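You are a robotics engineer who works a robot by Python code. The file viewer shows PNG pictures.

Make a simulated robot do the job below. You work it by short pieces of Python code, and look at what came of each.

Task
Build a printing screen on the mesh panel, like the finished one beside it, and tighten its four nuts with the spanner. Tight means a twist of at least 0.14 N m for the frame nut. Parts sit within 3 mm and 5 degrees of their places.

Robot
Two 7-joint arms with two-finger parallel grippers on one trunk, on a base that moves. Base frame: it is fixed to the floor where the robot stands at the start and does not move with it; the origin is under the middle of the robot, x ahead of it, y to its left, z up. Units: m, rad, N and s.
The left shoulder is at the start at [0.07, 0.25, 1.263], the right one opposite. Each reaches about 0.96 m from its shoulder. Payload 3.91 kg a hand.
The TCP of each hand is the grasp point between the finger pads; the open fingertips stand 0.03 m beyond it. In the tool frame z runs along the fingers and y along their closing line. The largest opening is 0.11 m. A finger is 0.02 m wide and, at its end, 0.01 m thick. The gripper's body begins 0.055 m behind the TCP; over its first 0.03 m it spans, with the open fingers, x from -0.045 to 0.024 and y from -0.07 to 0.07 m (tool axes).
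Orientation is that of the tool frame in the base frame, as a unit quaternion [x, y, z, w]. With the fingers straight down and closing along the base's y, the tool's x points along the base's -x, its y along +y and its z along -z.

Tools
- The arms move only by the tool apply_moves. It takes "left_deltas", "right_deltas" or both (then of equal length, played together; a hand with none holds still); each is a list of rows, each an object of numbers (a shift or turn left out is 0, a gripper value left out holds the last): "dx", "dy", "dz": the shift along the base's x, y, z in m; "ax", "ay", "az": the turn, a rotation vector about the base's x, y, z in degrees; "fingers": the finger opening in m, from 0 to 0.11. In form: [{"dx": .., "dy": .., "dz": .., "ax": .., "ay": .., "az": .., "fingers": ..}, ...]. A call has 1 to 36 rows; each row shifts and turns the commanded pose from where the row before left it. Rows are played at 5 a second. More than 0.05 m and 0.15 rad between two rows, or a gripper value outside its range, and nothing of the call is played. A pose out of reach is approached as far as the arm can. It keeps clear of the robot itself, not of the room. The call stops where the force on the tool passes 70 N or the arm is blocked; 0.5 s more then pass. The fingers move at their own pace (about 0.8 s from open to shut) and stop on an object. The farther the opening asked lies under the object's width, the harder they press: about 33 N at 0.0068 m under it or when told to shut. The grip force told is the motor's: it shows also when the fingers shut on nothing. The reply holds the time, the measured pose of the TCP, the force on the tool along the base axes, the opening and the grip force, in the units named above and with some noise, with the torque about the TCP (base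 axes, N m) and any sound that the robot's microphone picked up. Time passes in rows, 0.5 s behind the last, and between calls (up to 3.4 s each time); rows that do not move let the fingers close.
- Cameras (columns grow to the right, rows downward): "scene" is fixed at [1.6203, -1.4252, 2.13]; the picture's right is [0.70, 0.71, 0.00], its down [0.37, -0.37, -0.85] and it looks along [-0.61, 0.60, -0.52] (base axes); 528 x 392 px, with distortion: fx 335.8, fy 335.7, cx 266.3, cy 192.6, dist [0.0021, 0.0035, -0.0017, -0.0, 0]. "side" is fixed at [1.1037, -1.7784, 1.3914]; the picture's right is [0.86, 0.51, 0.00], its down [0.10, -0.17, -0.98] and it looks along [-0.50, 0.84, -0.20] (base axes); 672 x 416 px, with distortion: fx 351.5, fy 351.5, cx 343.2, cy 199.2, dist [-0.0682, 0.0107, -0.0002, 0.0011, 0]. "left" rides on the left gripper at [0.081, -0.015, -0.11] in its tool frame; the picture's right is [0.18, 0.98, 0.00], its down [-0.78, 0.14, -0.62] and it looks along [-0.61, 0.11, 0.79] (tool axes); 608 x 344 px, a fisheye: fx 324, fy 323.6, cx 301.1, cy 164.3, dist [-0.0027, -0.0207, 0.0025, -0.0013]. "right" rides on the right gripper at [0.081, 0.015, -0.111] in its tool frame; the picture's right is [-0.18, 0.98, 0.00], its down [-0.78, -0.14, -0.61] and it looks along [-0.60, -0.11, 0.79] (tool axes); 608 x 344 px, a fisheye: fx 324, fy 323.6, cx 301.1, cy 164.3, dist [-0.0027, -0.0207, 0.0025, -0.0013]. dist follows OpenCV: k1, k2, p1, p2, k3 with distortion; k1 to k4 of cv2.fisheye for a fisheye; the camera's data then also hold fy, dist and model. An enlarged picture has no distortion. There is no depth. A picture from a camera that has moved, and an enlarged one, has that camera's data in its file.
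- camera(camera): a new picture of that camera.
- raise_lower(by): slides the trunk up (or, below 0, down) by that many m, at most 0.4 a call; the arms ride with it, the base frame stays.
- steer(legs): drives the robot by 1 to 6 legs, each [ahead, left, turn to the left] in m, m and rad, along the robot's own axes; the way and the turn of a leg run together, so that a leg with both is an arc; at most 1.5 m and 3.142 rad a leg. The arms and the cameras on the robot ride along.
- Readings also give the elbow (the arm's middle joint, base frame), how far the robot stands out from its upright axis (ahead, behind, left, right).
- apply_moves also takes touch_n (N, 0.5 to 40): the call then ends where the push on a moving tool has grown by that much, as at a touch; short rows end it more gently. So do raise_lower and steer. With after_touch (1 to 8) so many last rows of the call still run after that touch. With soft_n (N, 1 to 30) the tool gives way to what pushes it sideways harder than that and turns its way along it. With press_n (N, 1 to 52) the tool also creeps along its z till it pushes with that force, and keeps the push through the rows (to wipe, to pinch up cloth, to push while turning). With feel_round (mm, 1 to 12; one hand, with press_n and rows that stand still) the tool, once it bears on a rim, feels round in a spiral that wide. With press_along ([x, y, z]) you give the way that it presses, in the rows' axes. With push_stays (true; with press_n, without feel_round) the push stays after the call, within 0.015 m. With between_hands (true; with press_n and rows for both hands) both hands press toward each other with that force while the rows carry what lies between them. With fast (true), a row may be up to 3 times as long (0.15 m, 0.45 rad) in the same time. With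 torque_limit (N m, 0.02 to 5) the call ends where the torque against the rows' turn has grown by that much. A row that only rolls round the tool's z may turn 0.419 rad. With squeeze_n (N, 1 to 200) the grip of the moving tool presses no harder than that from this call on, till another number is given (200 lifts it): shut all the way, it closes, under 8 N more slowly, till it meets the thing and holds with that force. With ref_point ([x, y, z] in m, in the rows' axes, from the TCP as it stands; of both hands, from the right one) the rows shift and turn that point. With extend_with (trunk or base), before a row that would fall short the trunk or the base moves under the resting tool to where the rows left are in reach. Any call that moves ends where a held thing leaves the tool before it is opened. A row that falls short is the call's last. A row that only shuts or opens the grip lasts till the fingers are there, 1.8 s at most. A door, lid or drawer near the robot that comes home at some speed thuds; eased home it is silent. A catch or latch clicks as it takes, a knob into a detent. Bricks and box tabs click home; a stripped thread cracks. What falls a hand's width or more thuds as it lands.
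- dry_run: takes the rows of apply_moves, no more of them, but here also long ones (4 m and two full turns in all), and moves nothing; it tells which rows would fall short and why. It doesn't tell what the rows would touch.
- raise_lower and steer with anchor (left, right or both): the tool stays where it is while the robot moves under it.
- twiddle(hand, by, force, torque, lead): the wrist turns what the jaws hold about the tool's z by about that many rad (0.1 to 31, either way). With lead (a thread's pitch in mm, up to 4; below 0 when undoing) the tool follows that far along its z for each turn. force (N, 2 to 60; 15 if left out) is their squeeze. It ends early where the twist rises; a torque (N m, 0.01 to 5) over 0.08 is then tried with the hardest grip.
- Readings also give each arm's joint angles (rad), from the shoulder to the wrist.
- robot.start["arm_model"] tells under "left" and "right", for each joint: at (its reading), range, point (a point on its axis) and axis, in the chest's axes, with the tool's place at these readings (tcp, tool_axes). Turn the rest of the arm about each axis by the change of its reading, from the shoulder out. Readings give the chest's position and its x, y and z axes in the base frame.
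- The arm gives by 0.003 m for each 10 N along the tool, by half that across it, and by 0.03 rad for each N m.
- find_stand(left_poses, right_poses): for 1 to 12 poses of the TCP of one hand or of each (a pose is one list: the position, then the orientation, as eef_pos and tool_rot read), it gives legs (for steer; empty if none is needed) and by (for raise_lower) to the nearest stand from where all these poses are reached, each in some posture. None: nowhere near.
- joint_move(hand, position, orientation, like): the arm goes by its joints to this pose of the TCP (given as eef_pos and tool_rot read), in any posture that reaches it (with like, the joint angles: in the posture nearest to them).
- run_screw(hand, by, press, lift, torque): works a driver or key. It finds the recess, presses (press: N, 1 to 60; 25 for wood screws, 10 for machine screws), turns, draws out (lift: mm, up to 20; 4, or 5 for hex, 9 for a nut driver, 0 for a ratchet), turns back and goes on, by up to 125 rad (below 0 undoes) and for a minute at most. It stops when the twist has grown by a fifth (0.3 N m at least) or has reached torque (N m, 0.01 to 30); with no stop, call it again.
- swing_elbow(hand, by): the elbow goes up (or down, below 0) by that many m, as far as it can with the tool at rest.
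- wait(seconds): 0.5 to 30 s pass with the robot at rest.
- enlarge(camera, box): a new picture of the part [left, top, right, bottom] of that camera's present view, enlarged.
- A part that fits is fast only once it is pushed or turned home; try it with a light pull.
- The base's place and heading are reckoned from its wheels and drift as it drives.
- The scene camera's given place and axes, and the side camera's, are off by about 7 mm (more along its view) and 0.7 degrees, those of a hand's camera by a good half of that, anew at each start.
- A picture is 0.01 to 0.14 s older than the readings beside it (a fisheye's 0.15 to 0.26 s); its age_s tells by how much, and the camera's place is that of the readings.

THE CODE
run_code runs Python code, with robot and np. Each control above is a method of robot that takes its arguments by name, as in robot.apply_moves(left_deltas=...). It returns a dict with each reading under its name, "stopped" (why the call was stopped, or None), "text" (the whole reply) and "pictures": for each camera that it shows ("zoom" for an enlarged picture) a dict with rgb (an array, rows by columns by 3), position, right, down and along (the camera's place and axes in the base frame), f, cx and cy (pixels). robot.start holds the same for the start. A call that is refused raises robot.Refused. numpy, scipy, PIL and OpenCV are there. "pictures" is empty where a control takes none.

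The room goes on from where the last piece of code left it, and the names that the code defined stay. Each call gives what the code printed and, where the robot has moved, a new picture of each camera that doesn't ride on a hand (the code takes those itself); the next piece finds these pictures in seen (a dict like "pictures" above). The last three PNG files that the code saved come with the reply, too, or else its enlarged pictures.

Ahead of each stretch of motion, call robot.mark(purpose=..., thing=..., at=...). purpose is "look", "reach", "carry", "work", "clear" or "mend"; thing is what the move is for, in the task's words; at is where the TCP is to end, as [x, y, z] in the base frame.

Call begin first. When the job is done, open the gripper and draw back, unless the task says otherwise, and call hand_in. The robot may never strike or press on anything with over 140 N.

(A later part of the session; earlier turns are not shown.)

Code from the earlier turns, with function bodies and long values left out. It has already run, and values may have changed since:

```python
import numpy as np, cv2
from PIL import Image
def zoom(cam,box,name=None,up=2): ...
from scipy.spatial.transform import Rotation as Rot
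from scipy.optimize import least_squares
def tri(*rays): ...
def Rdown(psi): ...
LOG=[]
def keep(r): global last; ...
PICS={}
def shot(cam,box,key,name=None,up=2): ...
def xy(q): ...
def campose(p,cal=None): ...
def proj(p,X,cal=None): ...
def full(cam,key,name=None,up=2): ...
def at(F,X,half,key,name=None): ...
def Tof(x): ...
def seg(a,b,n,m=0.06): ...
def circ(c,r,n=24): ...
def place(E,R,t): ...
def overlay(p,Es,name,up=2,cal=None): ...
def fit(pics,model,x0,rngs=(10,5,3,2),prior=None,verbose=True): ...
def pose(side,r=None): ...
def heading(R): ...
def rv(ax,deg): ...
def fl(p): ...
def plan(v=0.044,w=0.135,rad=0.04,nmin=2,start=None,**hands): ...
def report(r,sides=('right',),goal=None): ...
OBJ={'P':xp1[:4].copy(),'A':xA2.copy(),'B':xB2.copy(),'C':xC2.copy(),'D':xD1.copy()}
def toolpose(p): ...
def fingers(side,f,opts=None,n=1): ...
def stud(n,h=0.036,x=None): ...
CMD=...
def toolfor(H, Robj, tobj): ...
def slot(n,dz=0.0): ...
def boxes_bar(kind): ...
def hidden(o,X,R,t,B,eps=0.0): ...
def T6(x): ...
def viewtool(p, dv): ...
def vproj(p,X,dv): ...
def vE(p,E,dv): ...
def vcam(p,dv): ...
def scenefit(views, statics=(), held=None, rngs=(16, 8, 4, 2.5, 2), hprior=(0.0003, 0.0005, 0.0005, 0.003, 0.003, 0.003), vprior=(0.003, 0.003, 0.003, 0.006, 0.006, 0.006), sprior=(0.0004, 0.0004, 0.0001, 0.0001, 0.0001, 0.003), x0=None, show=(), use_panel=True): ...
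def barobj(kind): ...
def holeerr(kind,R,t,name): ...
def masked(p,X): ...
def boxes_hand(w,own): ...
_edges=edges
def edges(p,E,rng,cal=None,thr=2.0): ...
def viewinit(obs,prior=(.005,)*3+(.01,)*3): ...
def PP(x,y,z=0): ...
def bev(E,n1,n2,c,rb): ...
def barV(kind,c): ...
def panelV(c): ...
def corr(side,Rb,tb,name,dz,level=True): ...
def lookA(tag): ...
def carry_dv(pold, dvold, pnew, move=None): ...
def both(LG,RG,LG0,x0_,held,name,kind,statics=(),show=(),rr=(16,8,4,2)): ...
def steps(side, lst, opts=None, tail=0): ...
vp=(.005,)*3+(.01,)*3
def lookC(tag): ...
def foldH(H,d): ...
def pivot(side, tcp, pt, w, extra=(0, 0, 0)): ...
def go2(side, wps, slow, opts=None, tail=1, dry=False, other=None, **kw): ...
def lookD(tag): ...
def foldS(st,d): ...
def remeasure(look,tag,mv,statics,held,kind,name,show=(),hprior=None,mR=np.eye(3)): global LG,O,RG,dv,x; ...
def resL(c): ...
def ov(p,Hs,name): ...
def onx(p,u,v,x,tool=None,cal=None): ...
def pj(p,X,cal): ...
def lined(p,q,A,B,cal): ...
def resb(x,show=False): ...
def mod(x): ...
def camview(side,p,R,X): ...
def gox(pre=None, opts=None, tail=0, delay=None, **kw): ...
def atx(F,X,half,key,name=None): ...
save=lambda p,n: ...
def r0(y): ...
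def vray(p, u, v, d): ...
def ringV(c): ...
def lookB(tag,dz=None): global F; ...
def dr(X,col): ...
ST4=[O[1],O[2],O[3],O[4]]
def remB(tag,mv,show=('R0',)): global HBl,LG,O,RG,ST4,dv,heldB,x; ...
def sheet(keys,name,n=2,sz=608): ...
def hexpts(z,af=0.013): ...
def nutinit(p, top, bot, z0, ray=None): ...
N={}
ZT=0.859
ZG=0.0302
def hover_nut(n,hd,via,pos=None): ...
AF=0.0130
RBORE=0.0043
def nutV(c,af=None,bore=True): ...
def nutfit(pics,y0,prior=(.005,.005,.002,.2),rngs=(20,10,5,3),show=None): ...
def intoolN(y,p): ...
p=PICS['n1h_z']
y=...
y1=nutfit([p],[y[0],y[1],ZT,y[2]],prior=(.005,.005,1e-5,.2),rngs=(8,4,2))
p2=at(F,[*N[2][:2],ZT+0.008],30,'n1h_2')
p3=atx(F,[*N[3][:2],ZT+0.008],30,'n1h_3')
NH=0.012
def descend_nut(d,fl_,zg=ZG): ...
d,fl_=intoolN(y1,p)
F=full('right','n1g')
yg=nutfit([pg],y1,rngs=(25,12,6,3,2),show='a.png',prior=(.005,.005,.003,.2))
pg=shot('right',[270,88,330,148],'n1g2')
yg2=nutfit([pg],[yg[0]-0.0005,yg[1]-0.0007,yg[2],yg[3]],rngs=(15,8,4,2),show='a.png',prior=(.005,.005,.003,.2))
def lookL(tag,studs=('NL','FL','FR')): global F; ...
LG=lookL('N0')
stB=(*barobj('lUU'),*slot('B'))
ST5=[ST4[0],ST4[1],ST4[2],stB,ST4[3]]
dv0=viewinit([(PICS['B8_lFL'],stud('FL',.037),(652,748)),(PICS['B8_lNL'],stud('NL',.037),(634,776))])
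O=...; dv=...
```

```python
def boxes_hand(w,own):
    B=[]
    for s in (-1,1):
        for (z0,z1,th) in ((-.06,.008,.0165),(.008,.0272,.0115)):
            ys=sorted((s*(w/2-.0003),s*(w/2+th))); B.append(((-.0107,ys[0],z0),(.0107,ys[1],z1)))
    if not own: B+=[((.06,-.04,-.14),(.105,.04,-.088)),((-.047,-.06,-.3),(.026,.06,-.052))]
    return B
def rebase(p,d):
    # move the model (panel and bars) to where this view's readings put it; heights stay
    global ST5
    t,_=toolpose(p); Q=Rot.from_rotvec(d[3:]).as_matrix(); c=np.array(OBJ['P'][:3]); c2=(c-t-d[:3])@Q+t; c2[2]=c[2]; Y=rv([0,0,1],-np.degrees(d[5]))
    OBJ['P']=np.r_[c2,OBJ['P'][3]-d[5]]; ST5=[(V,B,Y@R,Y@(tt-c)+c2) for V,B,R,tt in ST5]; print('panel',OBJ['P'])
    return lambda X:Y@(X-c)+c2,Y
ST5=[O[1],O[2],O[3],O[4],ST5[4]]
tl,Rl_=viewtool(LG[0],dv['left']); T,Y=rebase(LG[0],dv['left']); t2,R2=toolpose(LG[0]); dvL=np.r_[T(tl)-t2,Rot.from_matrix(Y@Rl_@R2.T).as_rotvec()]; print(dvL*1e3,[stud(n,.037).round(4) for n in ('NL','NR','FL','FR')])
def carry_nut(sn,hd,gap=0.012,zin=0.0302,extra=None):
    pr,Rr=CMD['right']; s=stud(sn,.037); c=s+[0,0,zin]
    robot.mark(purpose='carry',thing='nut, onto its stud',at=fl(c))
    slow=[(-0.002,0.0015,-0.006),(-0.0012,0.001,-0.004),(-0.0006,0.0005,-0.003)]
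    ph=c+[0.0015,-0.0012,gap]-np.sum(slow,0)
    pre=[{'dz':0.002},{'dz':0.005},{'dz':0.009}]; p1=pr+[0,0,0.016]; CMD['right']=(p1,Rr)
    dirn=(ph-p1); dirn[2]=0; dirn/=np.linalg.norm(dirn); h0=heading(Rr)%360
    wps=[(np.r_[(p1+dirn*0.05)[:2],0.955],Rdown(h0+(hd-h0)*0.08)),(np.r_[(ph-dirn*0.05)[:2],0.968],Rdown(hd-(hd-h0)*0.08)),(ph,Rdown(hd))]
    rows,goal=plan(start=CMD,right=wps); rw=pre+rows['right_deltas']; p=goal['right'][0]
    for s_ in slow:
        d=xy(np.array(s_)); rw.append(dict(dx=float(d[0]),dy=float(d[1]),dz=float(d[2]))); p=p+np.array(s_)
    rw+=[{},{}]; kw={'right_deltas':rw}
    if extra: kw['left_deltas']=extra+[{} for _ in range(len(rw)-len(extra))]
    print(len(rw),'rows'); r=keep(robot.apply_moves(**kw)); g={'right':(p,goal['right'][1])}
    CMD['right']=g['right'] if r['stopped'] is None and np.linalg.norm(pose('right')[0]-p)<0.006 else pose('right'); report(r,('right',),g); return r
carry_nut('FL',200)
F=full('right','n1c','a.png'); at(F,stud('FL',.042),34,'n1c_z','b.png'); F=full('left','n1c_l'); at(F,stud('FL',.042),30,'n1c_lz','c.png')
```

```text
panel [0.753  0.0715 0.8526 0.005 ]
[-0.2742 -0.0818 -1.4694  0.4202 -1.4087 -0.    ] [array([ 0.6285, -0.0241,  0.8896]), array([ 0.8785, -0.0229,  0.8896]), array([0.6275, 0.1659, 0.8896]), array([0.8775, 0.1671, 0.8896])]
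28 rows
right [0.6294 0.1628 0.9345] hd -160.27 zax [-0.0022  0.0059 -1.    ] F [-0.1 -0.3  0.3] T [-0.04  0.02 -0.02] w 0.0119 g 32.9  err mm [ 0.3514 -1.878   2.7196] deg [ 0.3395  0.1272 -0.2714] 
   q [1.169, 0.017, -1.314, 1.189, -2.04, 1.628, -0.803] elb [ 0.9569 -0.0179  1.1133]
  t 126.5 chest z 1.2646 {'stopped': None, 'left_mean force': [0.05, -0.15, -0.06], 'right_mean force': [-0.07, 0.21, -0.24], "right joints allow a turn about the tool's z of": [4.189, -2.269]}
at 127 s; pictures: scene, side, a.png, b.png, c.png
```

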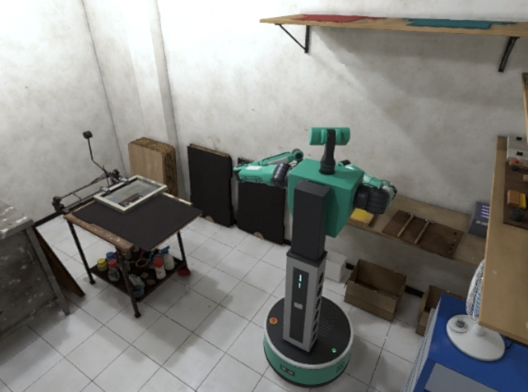

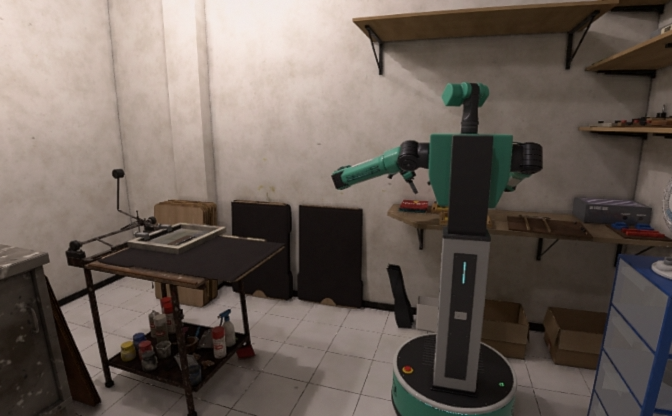

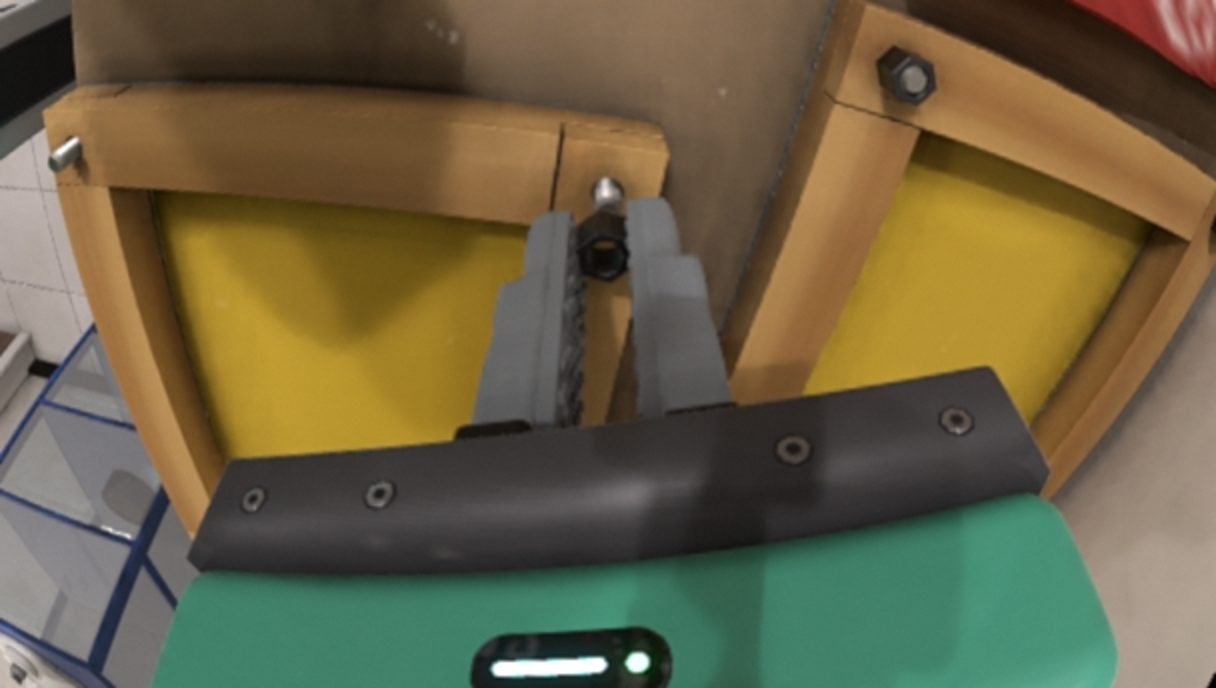

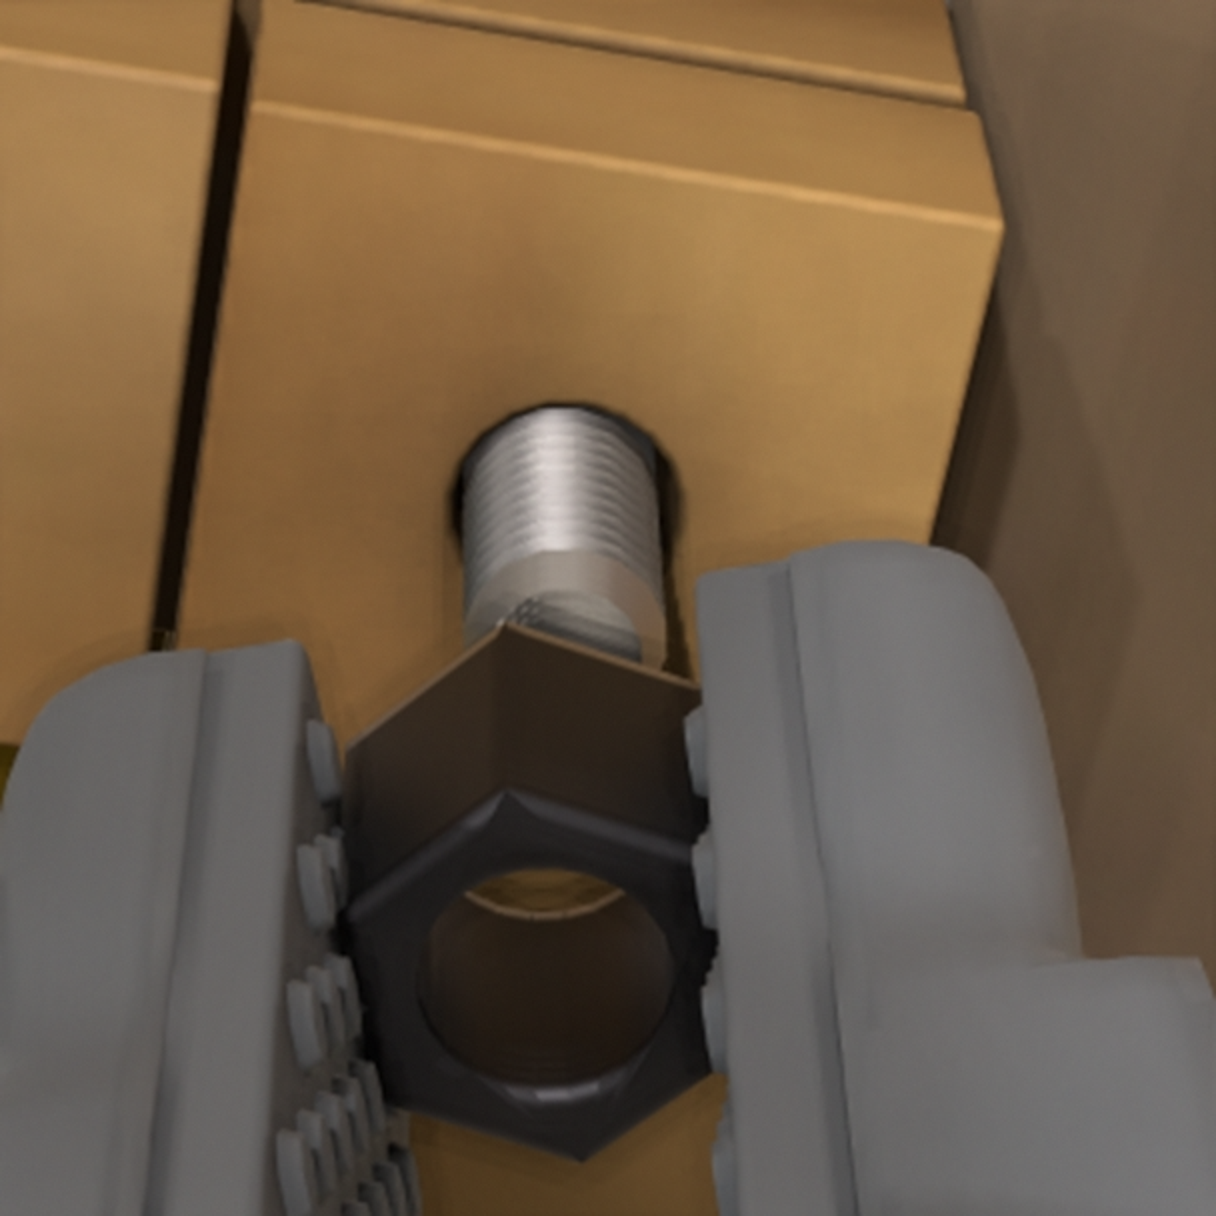

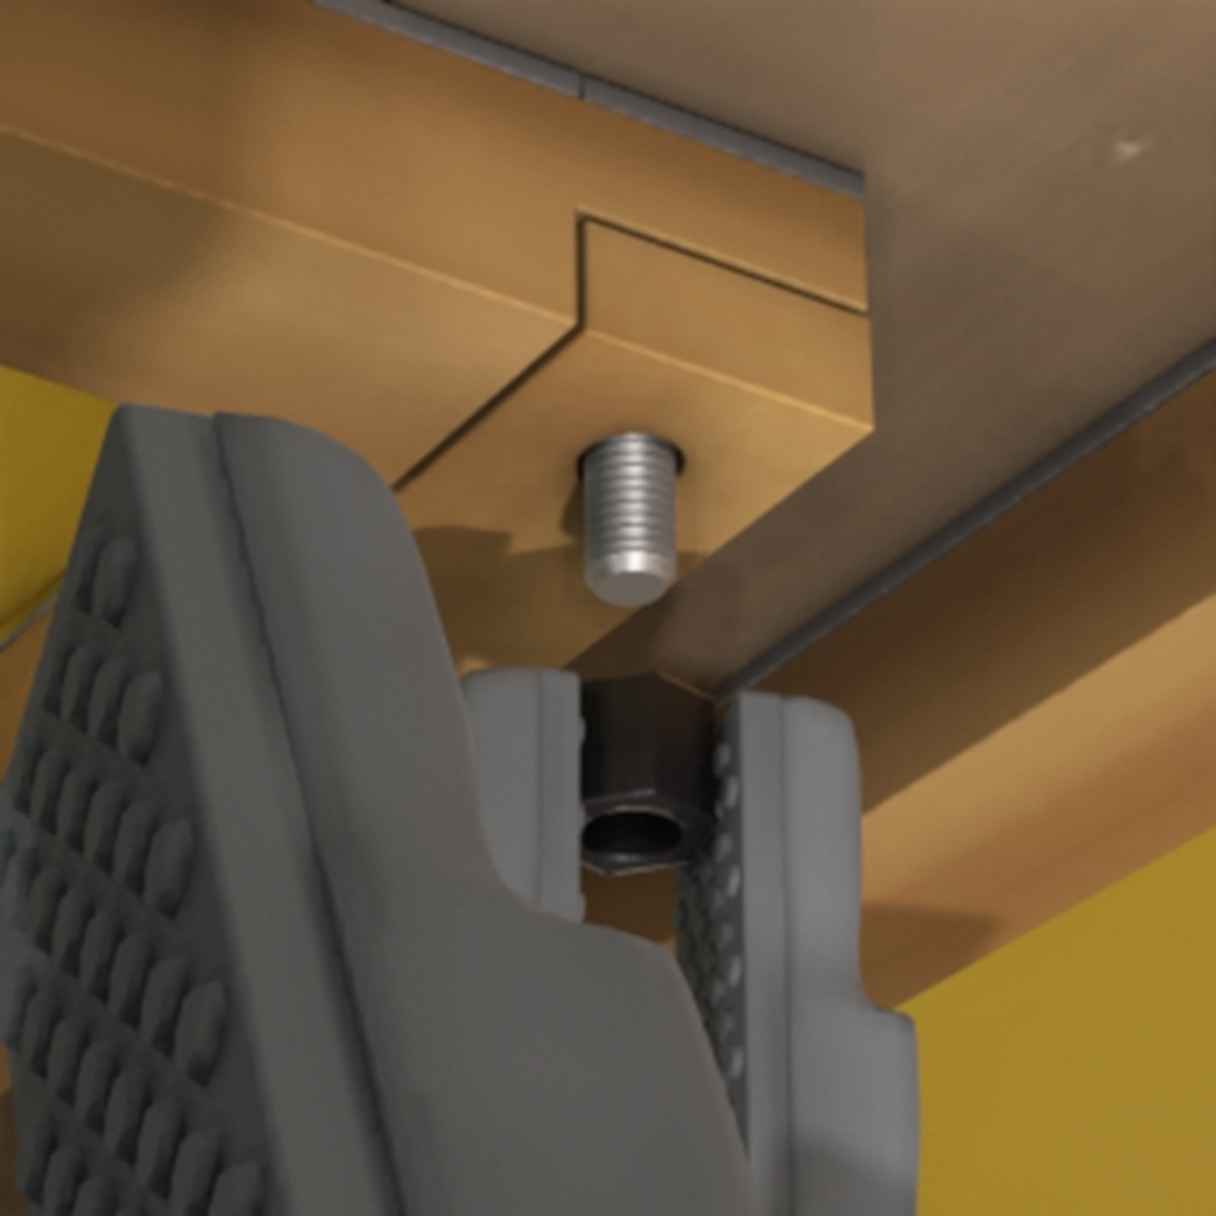

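```python
from scipy.ndimage import map_coordinates, gaussian_filter
def studV(c,z0=-0.012):   # origin: centre of the stud's top
    d=np.array([c[0],c[1],0.]); d/=np.linalg.norm(d); s=np.array([-d[1],d[0],0])
    return np.vstack([seg(k*.00395*s+[0,0,z0],k*.00395*s+[0,0,-.002],14) for k in (-1,1)]+[circ((0,0,0),.00295,28)])
def coarse(p,E,rng=40,step=1.5):
    # best pixel shift of a set of edge points, by the gradient across them
    if 'grad' not in p:
        g=np.sqrt(p['rgb'].astype(float)); p['grad']=[(gaussian_filter(g[...,k],1.2,order=(0,1)),gaussian_filter(g[...,k],1.2,order=(1,0))) for k in range(3)]
    q=proj(p,E[:,:3]); t=proj(p,E[:,:3]+1e-4*E[:,3:])-q; t/=np.linalg.norm(t,axis=1)[:,None]; n=np.c_[-t[:,1],t[:,0]]
    a=np.arange(-rng,rng+.1,step); S=np.stack(np.meshgrid(a,a),-1).reshape(-1,2); Q=q[None]+S[:,None]; co=[Q[...,1].ravel(),Q[...,0].ravel()]; tot=0
    for gx,gy in p['grad']:
        tot=tot+(map_coordinates(gx,co,order=1).reshape(Q.shape[:2])*n[:,0]+map_coordinates(gy,co,order=1).reshape(Q.shape[:2])*n[:,1])**2
    sc=np.minimum(np.sqrt(tot),0.35).mean(1); return S[sc.argmax()]
def pxshift(p,X,s):   # 3D shift across the line of sight that gives this pixel shift
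    o,Rc=campose(p); z=(X-o)@Rc[:,2]; return Rc@np.array([s[0]*z/p['f'],s[1]*z/p['f'],0])
NUTB=[((-.0064,-.0037,0),(.0064,.0037,NH))]
def nuthid(o,X,R,t):
    h=np.zeros(len(X),bool)
    for k in range(3): h|=hidden(o,X,R@rv([0,0,1],60*k),t,NUTB,-3e-4)
    return h
def localfit(sn,pics,yn,sh0=None,show=True,use_stud=True,crs=40):
    # returns the nut's pose in the model's frame; sh: for each picture the shift that puts the model stud on the seen one
    S=stud(sn,.037); st=LOG[pics[0]['state']]; tR,RR=toolpose([p for p in pics if p['cam']=='right'][0]); yn=np.array(yn,float); w=st['right_width']; sh=[]
    inhand=RR.T@(yn[:3]-tR)
    def vis(p,X,ynn,nut=True,m=-5e-4):
        o=campose(p)[0]; Rn,tn=Tof(ynn); h=hidden(o,X,RR,tn-RR@inhand,boxes_hand(w,True),m)
        if p['cam']=='left': h|=hidden(o,X,*toolpose(p)[::-1],boxes_hand(st['left_width'],True),-5e-4)
        if nut: h|=nuthid(o,X,Rn,tn)
        return ~h
    nutpos=[]
    for i,p in enumerate(pics):   # the nut as this picture has it
        o=campose(p)[0]; Rn,tn=Tof(yn); E=place(nutV(Rn.T@(o-tn)),Rn,tn); E=E[vis(p,E[:,:3],yn,False)]
        nutpos.append(np.r_[tn+pxshift(p,tn,coarse(p,E,crs if p['cam']=='left' else 20)),yn[3]])
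    for i,p in enumerate(pics):
        o=campose(p)[0]; d=np.zeros(3) if sh0 is None else np.array(sh0[i],float)
        if use_stud:
            for it,rg in enumerate((None,4,2)):
                E=place(studV(o-S),np.eye(3),S+d); E=E[vis(p,E[:,:3],nutpos[i])]
                if rg is None: d=d+pxshift(p,S,coarse(p,E,crs)); continue
                ok,q,n=_edges(p,E,rg,None,2.0)
                s=least_squares(lambda s:np.r_[((proj(p,E[ok,:3])+s-q[ok])*n[ok]).sum(1),s*0.02],[0,0],loss='cauchy',f_scale=0.5); d=d+pxshift(p,S,s.x)
        sh.append(d)
    X,_=tri(*[(campose(p)[0]-d,(y[:3]-campose(p)[0])/np.linalg.norm(y[:3]-campose(p)[0])) for p,d,y in zip(pics,sh,nutpos)]) if len(pics)>1 else (nutpos[0][:3]-sh[0],0)
    y=np.r_[X,yn[3]]
    for rg in (6,3,2):
        obs=[]
        for p,d in zip(pics,sh):
            o=campose(p)[0]; yy=y+np.r_[d,0]; Rn,tn=Tof(yy); L=nutV(Rn.T@(o-tn)); L=L[vis(p,place(L,Rn,tn)[:,:3],yy,False)]
            ok,q,n=_edges(p,place(L,Rn,tn),rg,None,1.5); obs.append((p,d,L[ok,:3],q[ok],n[ok]))
        def res(y):
            Rn,tn=Tof(y); return np.concatenate([((proj(p,L@Rn.T+tn+d)-q)*n).sum(1) for p,d,L,q,n in obs])
        s=least_squares(res,y,loss='cauchy',f_scale=0.6,x_scale=1e-3); y=s.x
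    print('stud shifts mm',[(d*1e3).round(2) for d in sh],'n',[len(o[2]) for o in obs],'med',np.median(np.abs(s.fun)).round(2))
    print('nut bottom from stud top mm',((y[:3]-S)*1e3).round(2),'flats',round(np.degrees(y[3])%60,1),' in hand',(RR.T@(y[:3]+sh[[p['cam'] for p in pics].index('right')]-tR)*1e3).round(2))
    if show:
        ims=[]
        for (p,d,L,q,n),yy in zip(obs,nutpos):
            Rn,tn=Tof(y); E=place(studV(campose(p)[0]-S),np.eye(3),S+d); E=E[vis(p,E[:,:3],y+np.r_[d,0])]
            overlay(p,np.vstack([E[:,:3],L@Rn.T+tn+d]),'t.png'); ims.append(cv2.resize(np.array(Image.open('t.png')),(800,800),interpolation=cv2.INTER_AREA))
        import os; os.remove('t.png'); Image.fromarray(np.hstack(ims)).save('z1.png')
    return y,sh
def nutguess(p,H=(0,0,0.0302)):
    t,R=toolpose(p); return np.r_[t+R@np.array(H),np.radians(heading(R)+90)]
yN,sh=localfit('FL',[PICS['n1c_z'],PICS['n1c_lz']],nutguess(PICS['n1c_z']))
```

```text
stud shifts mm [array([ 0.77, -1.39,  0.4 ]), array([-0.44,  2.3 ,  0.93])] n [28, 6] med 0.14
nut bottom from stud top mm [ 2.43  0.06 11.83] flats 49.9  in hand [-1.77  0.21 33.19]
at 127 s; pictures: z1.png
```

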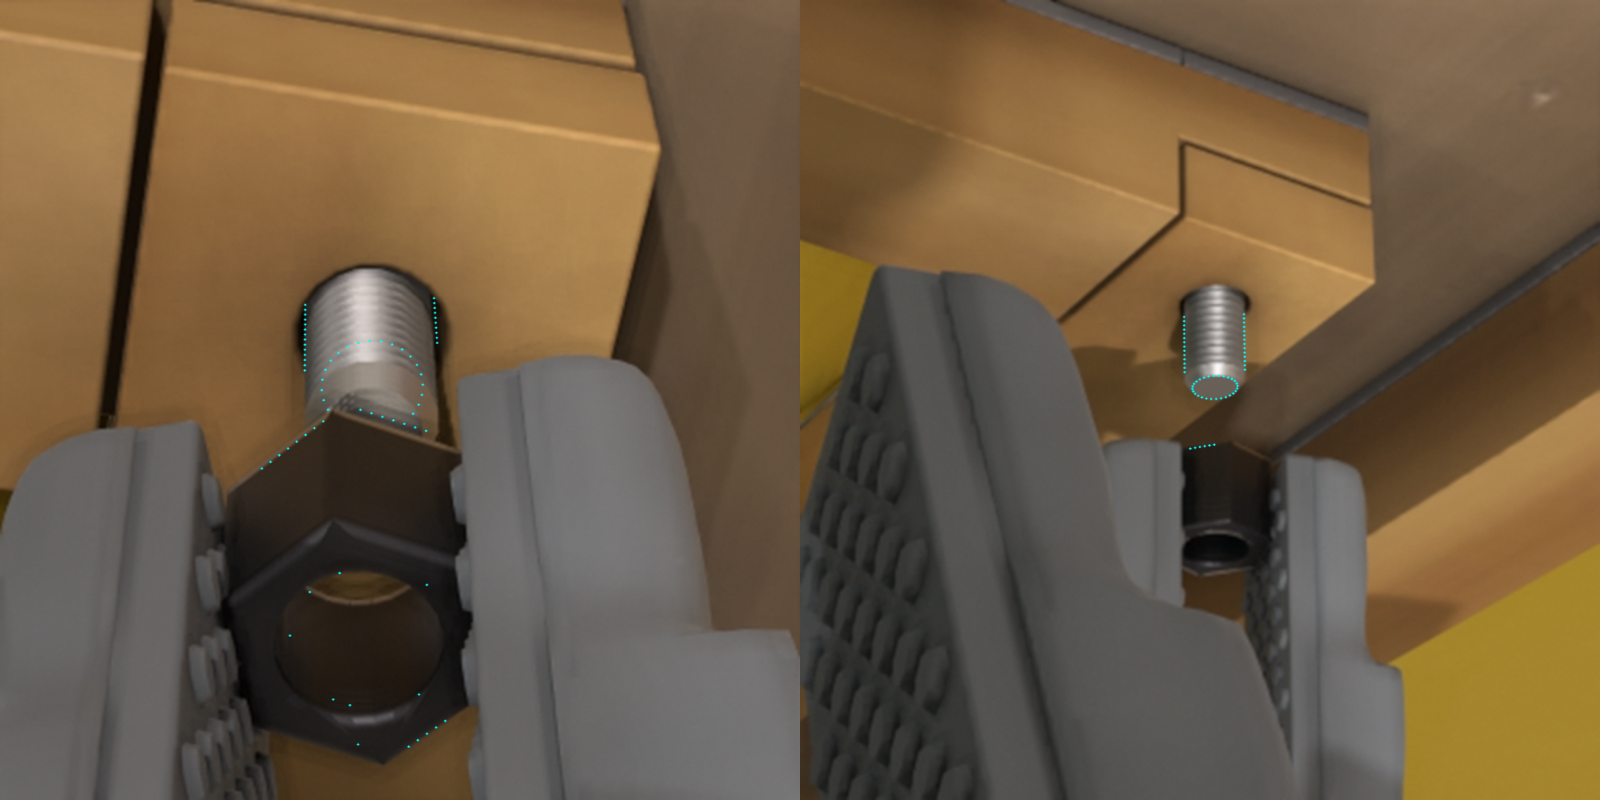

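```python
def studV(c,z0=-0.012):
    d=np.array([c[0],c[1],0.]); d/=np.linalg.norm(d); s=np.array([-d[1],d[0],0]); C=circ((0,0,-.00125),.00395,36); C=C[(C[:,:3]@d)>0.001]
    return np.vstack([seg(k*.00395*s+[0,0,z0],k*.00395*s+[0,0,-.002],14) for k in (-1,1)]+[circ((0,0,0),.00295,28),C])
def ptfit(sn,views,prior_in=None,show=True):
    # views: [(pic,{name:(px2,py2)})]; stud points: top, topn (near point of the top circle), basen (near point at the bar), nut points: bn, tn, tf (corners: bottom near, top near, top far), bore
    S=stud(sn,.037); pr_=[p for p,_ in views if p['cam']=='right'][0]; tR,RR=toolpose(pr_); ex=RR[:,0].copy(); ex[2]=0; ex/=np.linalg.norm(ex); rc=AF/np.sqrt(3); Z=np.array([0,0,1.])
    def pts(p,y,d):
        o=campose(p)[0]; e=o-S; e[2]=0; e/=np.linalg.norm(e)
        return dict(top=S+d,topn=S+d+e*.00295,chn=S+d+e*.00395-Z*.00125,basen=S+d+e*.00395-Z*.013,bn=y+d+ex*rc,tn=y+d+ex*rc+Z*NH,tf=y+d-ex*rc+Z*NH,bore=y+d+Z*NH)
    def res(x):
        r=[]
        for i,(p,Q) in enumerate(views):
            d=x[3+3*i:6+3*i]; P=pts(p,x[:3],d); r+=[(pj(p,P[k],None)-q)/2 for k,q in Q.items()]+[d/.002]
            if p is pr_ and prior_in is not None: r.append((RR.T@(x[:3]+d-tR)-prior_in)/np.array([5e-4,3e-4,7e-4]))
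        return np.concatenate(r)
    s=least_squares(res,np.r_[tR+RR@[0,0,.03],np.zeros(3*len(views))],x_scale=1e-3); x=s.x; i=[p is pr_ for p,_ in views].index(True); sd=np.sqrt(np.diag(np.linalg.inv(s.jac.T@s.jac)))
    print('nut bottom from stud top mm',((x[:3]-S)*1e3).round(2),'sd',(sd[:3]*1e3).round(2),'in hand',(RR.T@(x[:3]+x[3+3*i:6+3*i]-tR)*1e3).round(2),'shifts',(x[3:]*1e3).round(1),'max res',np.abs(s.fun).max().round(1))
    if show:
        ims=[]; yaw=np.radians(heading(RR)+90)
        for i,(p,Q) in enumerate(views):
            d=x[3+3*i:6+3*i]; o=campose(p)[0]; Rn,tn=Tof(np.r_[x[:3]+d,yaw])
            overlay(p,np.vstack([place(studV(o-S),np.eye(3),S+d),place(nutV(Rn.T@(o-tn)),Rn,tn)]),'t.png'); ims.append(cv2.resize(np.array(Image.open('t.png')),(800,800),interpolation=cv2.INTER_AREA))
        import os; os.remove('t.png'); Image.fromarray(np.hstack(ims)).save('z1.png')
    return x[:3]-S
e=ptfit('FL',[(PICS['n1c_z'],dict(topn=(563,593),chn=(562,549),basen=(559,406),bn=(508,624),tn=(510,791),tf=(583,1161),bore=(544.5,978))),(PICS['n1c_lz'],dict(top=(630,588),basen=(632,433),bn=(655,673),tn=(653,793),bore=(633,832),tf=(612,875)))])
```

```text
nut bottom from stud top mm [-1.07 -1.25 13.9 ] sd [0.16 0.07 0.27] in hand [-0.87 -0.25 31.17] shifts [ 3.6 -0.8  0.3 -0.8  2.3  0.8] max res 4.6
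at 127 s; pictures: z1.png
```

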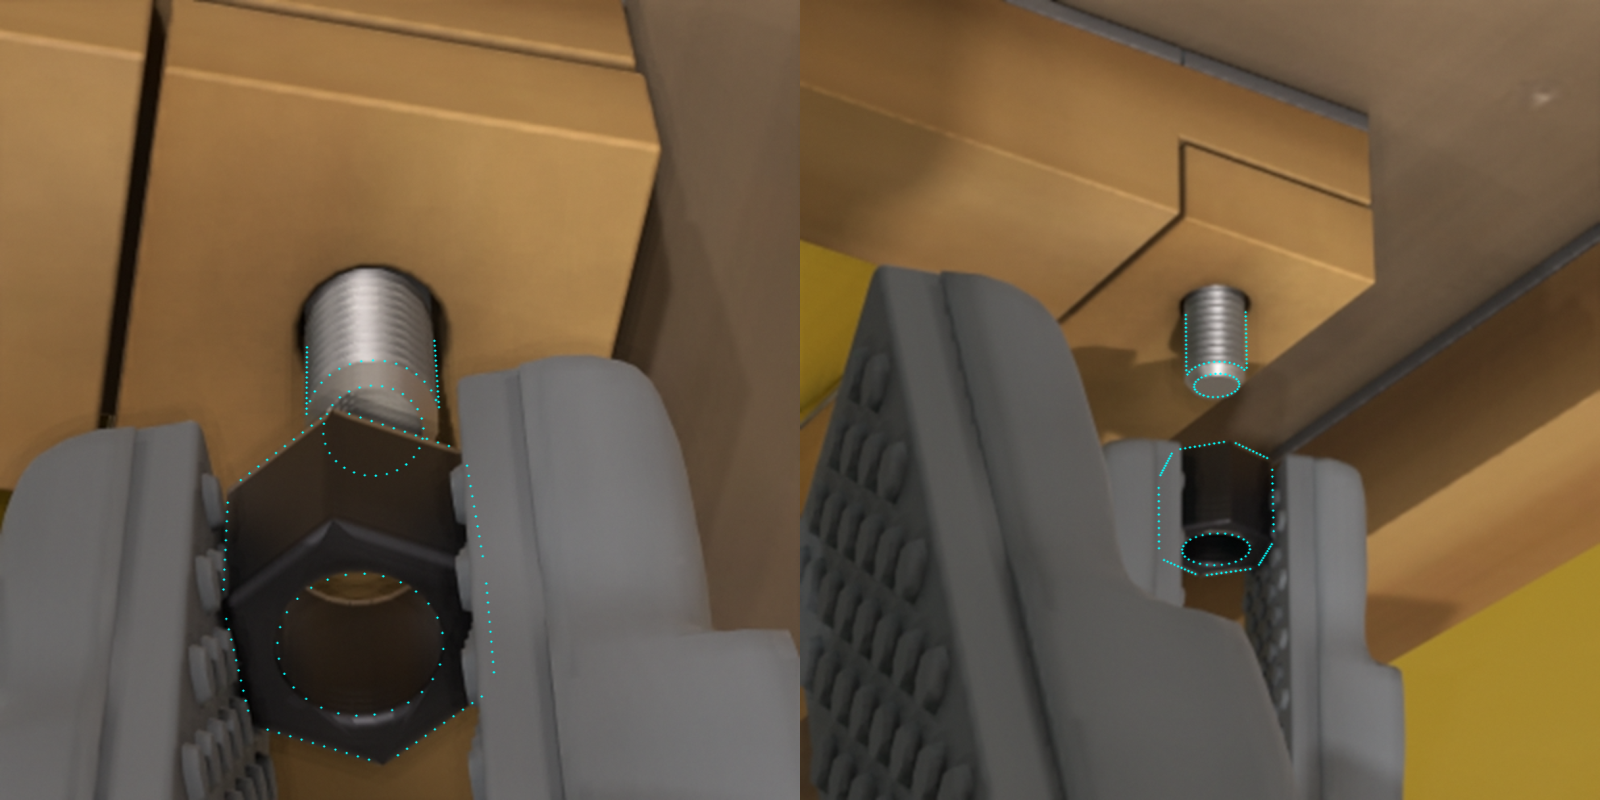

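```python
V=[(PICS['n1c_z'],dict(topn=(564,593),chn=(563,549),bn=(508,624),tn=(510,791),tf=(583,1161),bore=(544.5,978))),(PICS['n1c_lz'],dict(top=(630,588),bn=(655,673),tn=(653,793),bore=(633,832),tf=(612,875)))]
e=ptfit('FL',V,prior_in=np.array([0,0,.0302]),show=False); e=ptfit('FL',V)
p=PICS['n1c_lz']; Image.fromarray(cv2.resize(p['rgb'][200:460,230:420],(950,1300),interpolation=cv2.INTER_CUBIC)).save('a.png')
print(LOG[PICS['N0_lFL']['state']]['left_eef_pos'],last['left_eef_pos'],toolpose(PICS['N0_lFL'])[0],toolpose(p)[0],proj(PICS['N0_lFL'],stud('FL',.037)),proj(p,stud('FL',.037)))
```

```text
nut bottom from stud top mm [-1.31 -1.31 13.93] sd [0.18 0.08 0.31] in hand [-0.65 -0.21 30.79] shifts [ 3.6 -0.8  0.7  0.4  3.1  0.1] max res 2.0
nut bottom from stud top mm [-1.18 -1.29 13.86] sd [0.19 0.08 0.31] in hand [-1.3  -0.33 31.91] shifts [ 4.1 -0.7 -0.4  0.4  3.1  0.1] max res 2.1
[0.4436, 0.1254, 1.0482] [0.4425, 0.1256, 1.0483] [0.4603 0.0002 1.0485] [0.4567 0.0011 1.0487] [310.524  350.3112] [302.4257 287.0346]
at 127 s; pictures: z1.png, a.png
```

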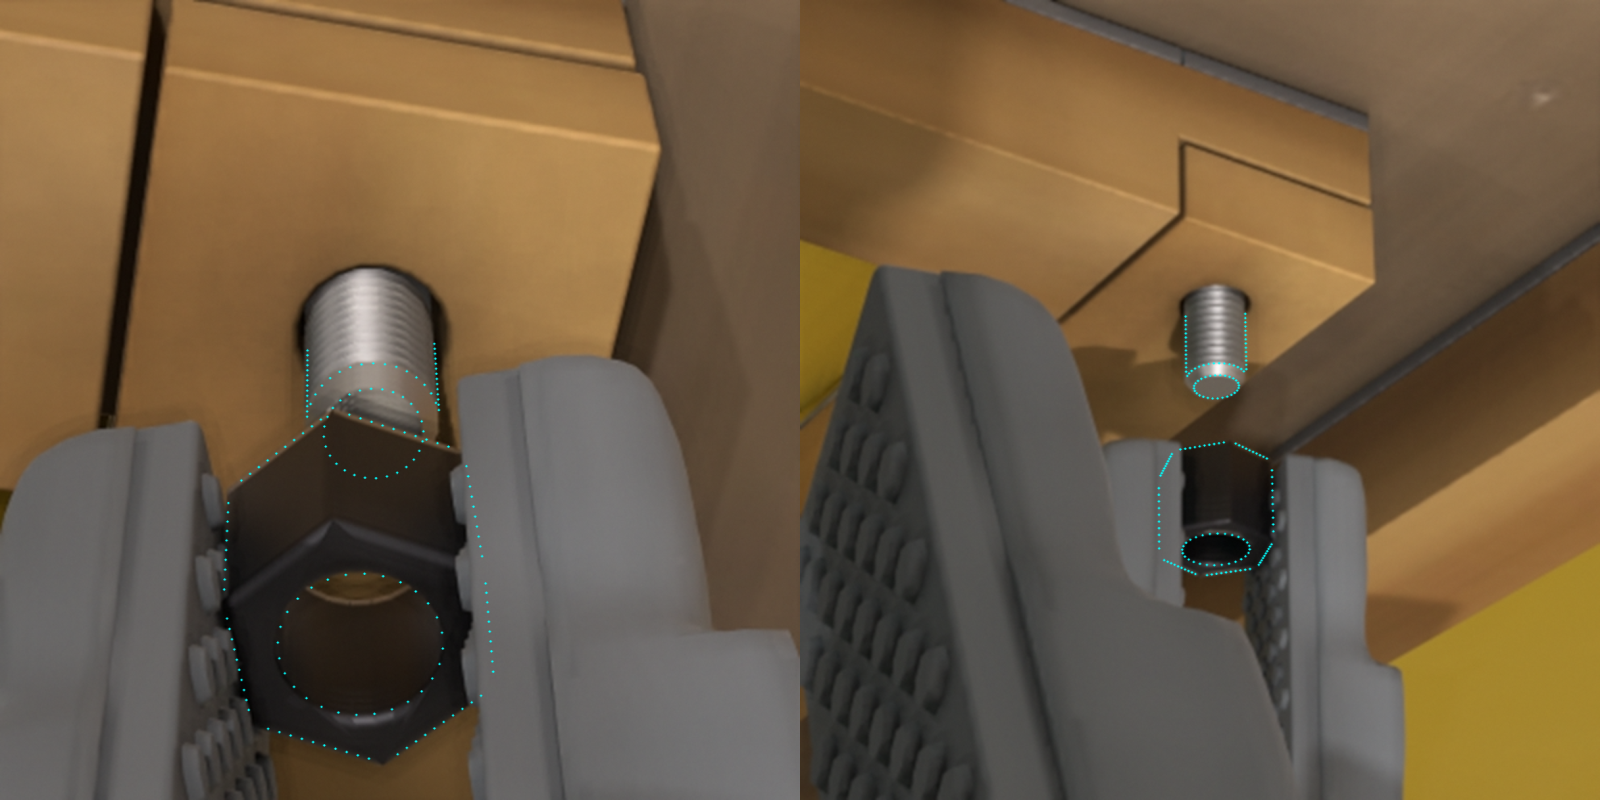

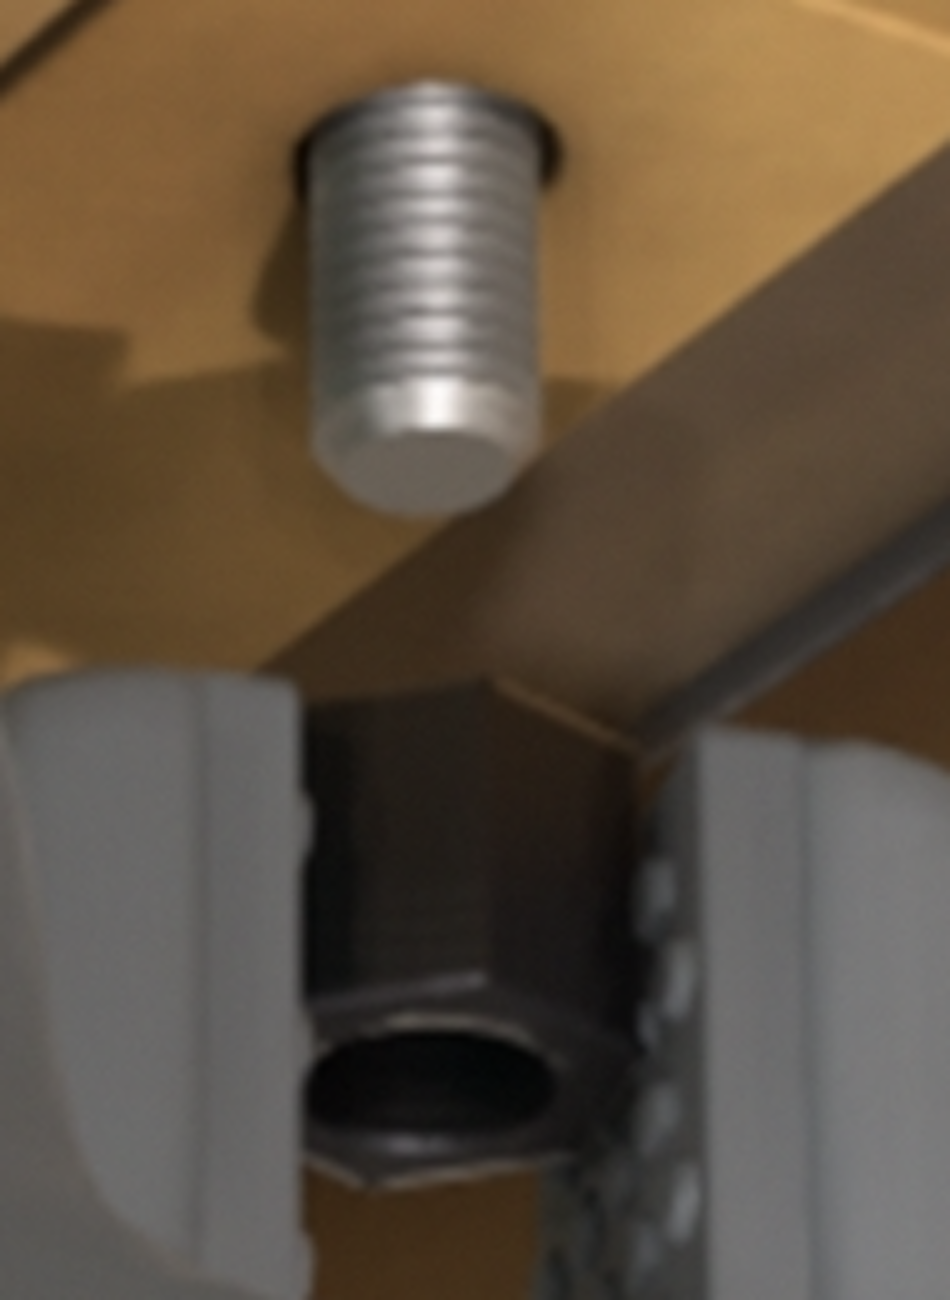

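```python
def lower_nut(e,gap=0.0025,sn='FL',tag='n'):
    global F
    mv=np.array([-e[0],-e[1],gap-e[2]]); fr=[0.3,0.35,0.22,0.13]; fx=[0.45,0.35,0.2,0]
    steps('right',[(mv[0]*a,mv[1]*a,mv[2]*b) for a,b in zip(fx,fr)],opts=dict(touch_n=3),tail=2)
    F=full('right',tag); a=at(F,stud(sn,.038),27,tag+'_z','b.png'); F=full('left',tag+'_l'); b=at(F,stud(sn,.04),27,tag+'_lz')
    Image.fromarray(cv2.resize(b['rgb'][152:456,152:456],(1216,1216),interpolation=cv2.INTER_CUBIC)).save('c.png'); return a,b
c4=lambda x,y:((x+.5)/2+304-.5,(y+.5)/2+304-.5)   # pixel of the 4x middle crop -> 2x pixel
a,b=lower_nut(e,tag='n1d')
```

```text
right [0.6306 0.1655 0.9222] hd -159.69 zax [-0.0002  0.004  -1.    ] F [-0.3 -0.3  0.5] T [-0.03 -0.   -0.01] w 0.0119 g 32.9  err mm [ 0.3478 -0.4846  1.7797] deg [0.229  0.0084 0.3091] 
   q [1.159, 0.016, -1.326, 1.166, -2.047, 1.606, -0.824] elb [ 0.9536 -0.0197  1.112 ]
  t 127.9 chest z 1.2647 {'stopped': None, 'left_mean force': [0.02, -0.66, -0.05], 'right_mean force': [0.54, 0.29, 0.95], "right joints allow a turn about the tool's z of": [4.189, -2.094]}
at 128 s; pictures: scene, side, b.png, c.png
```

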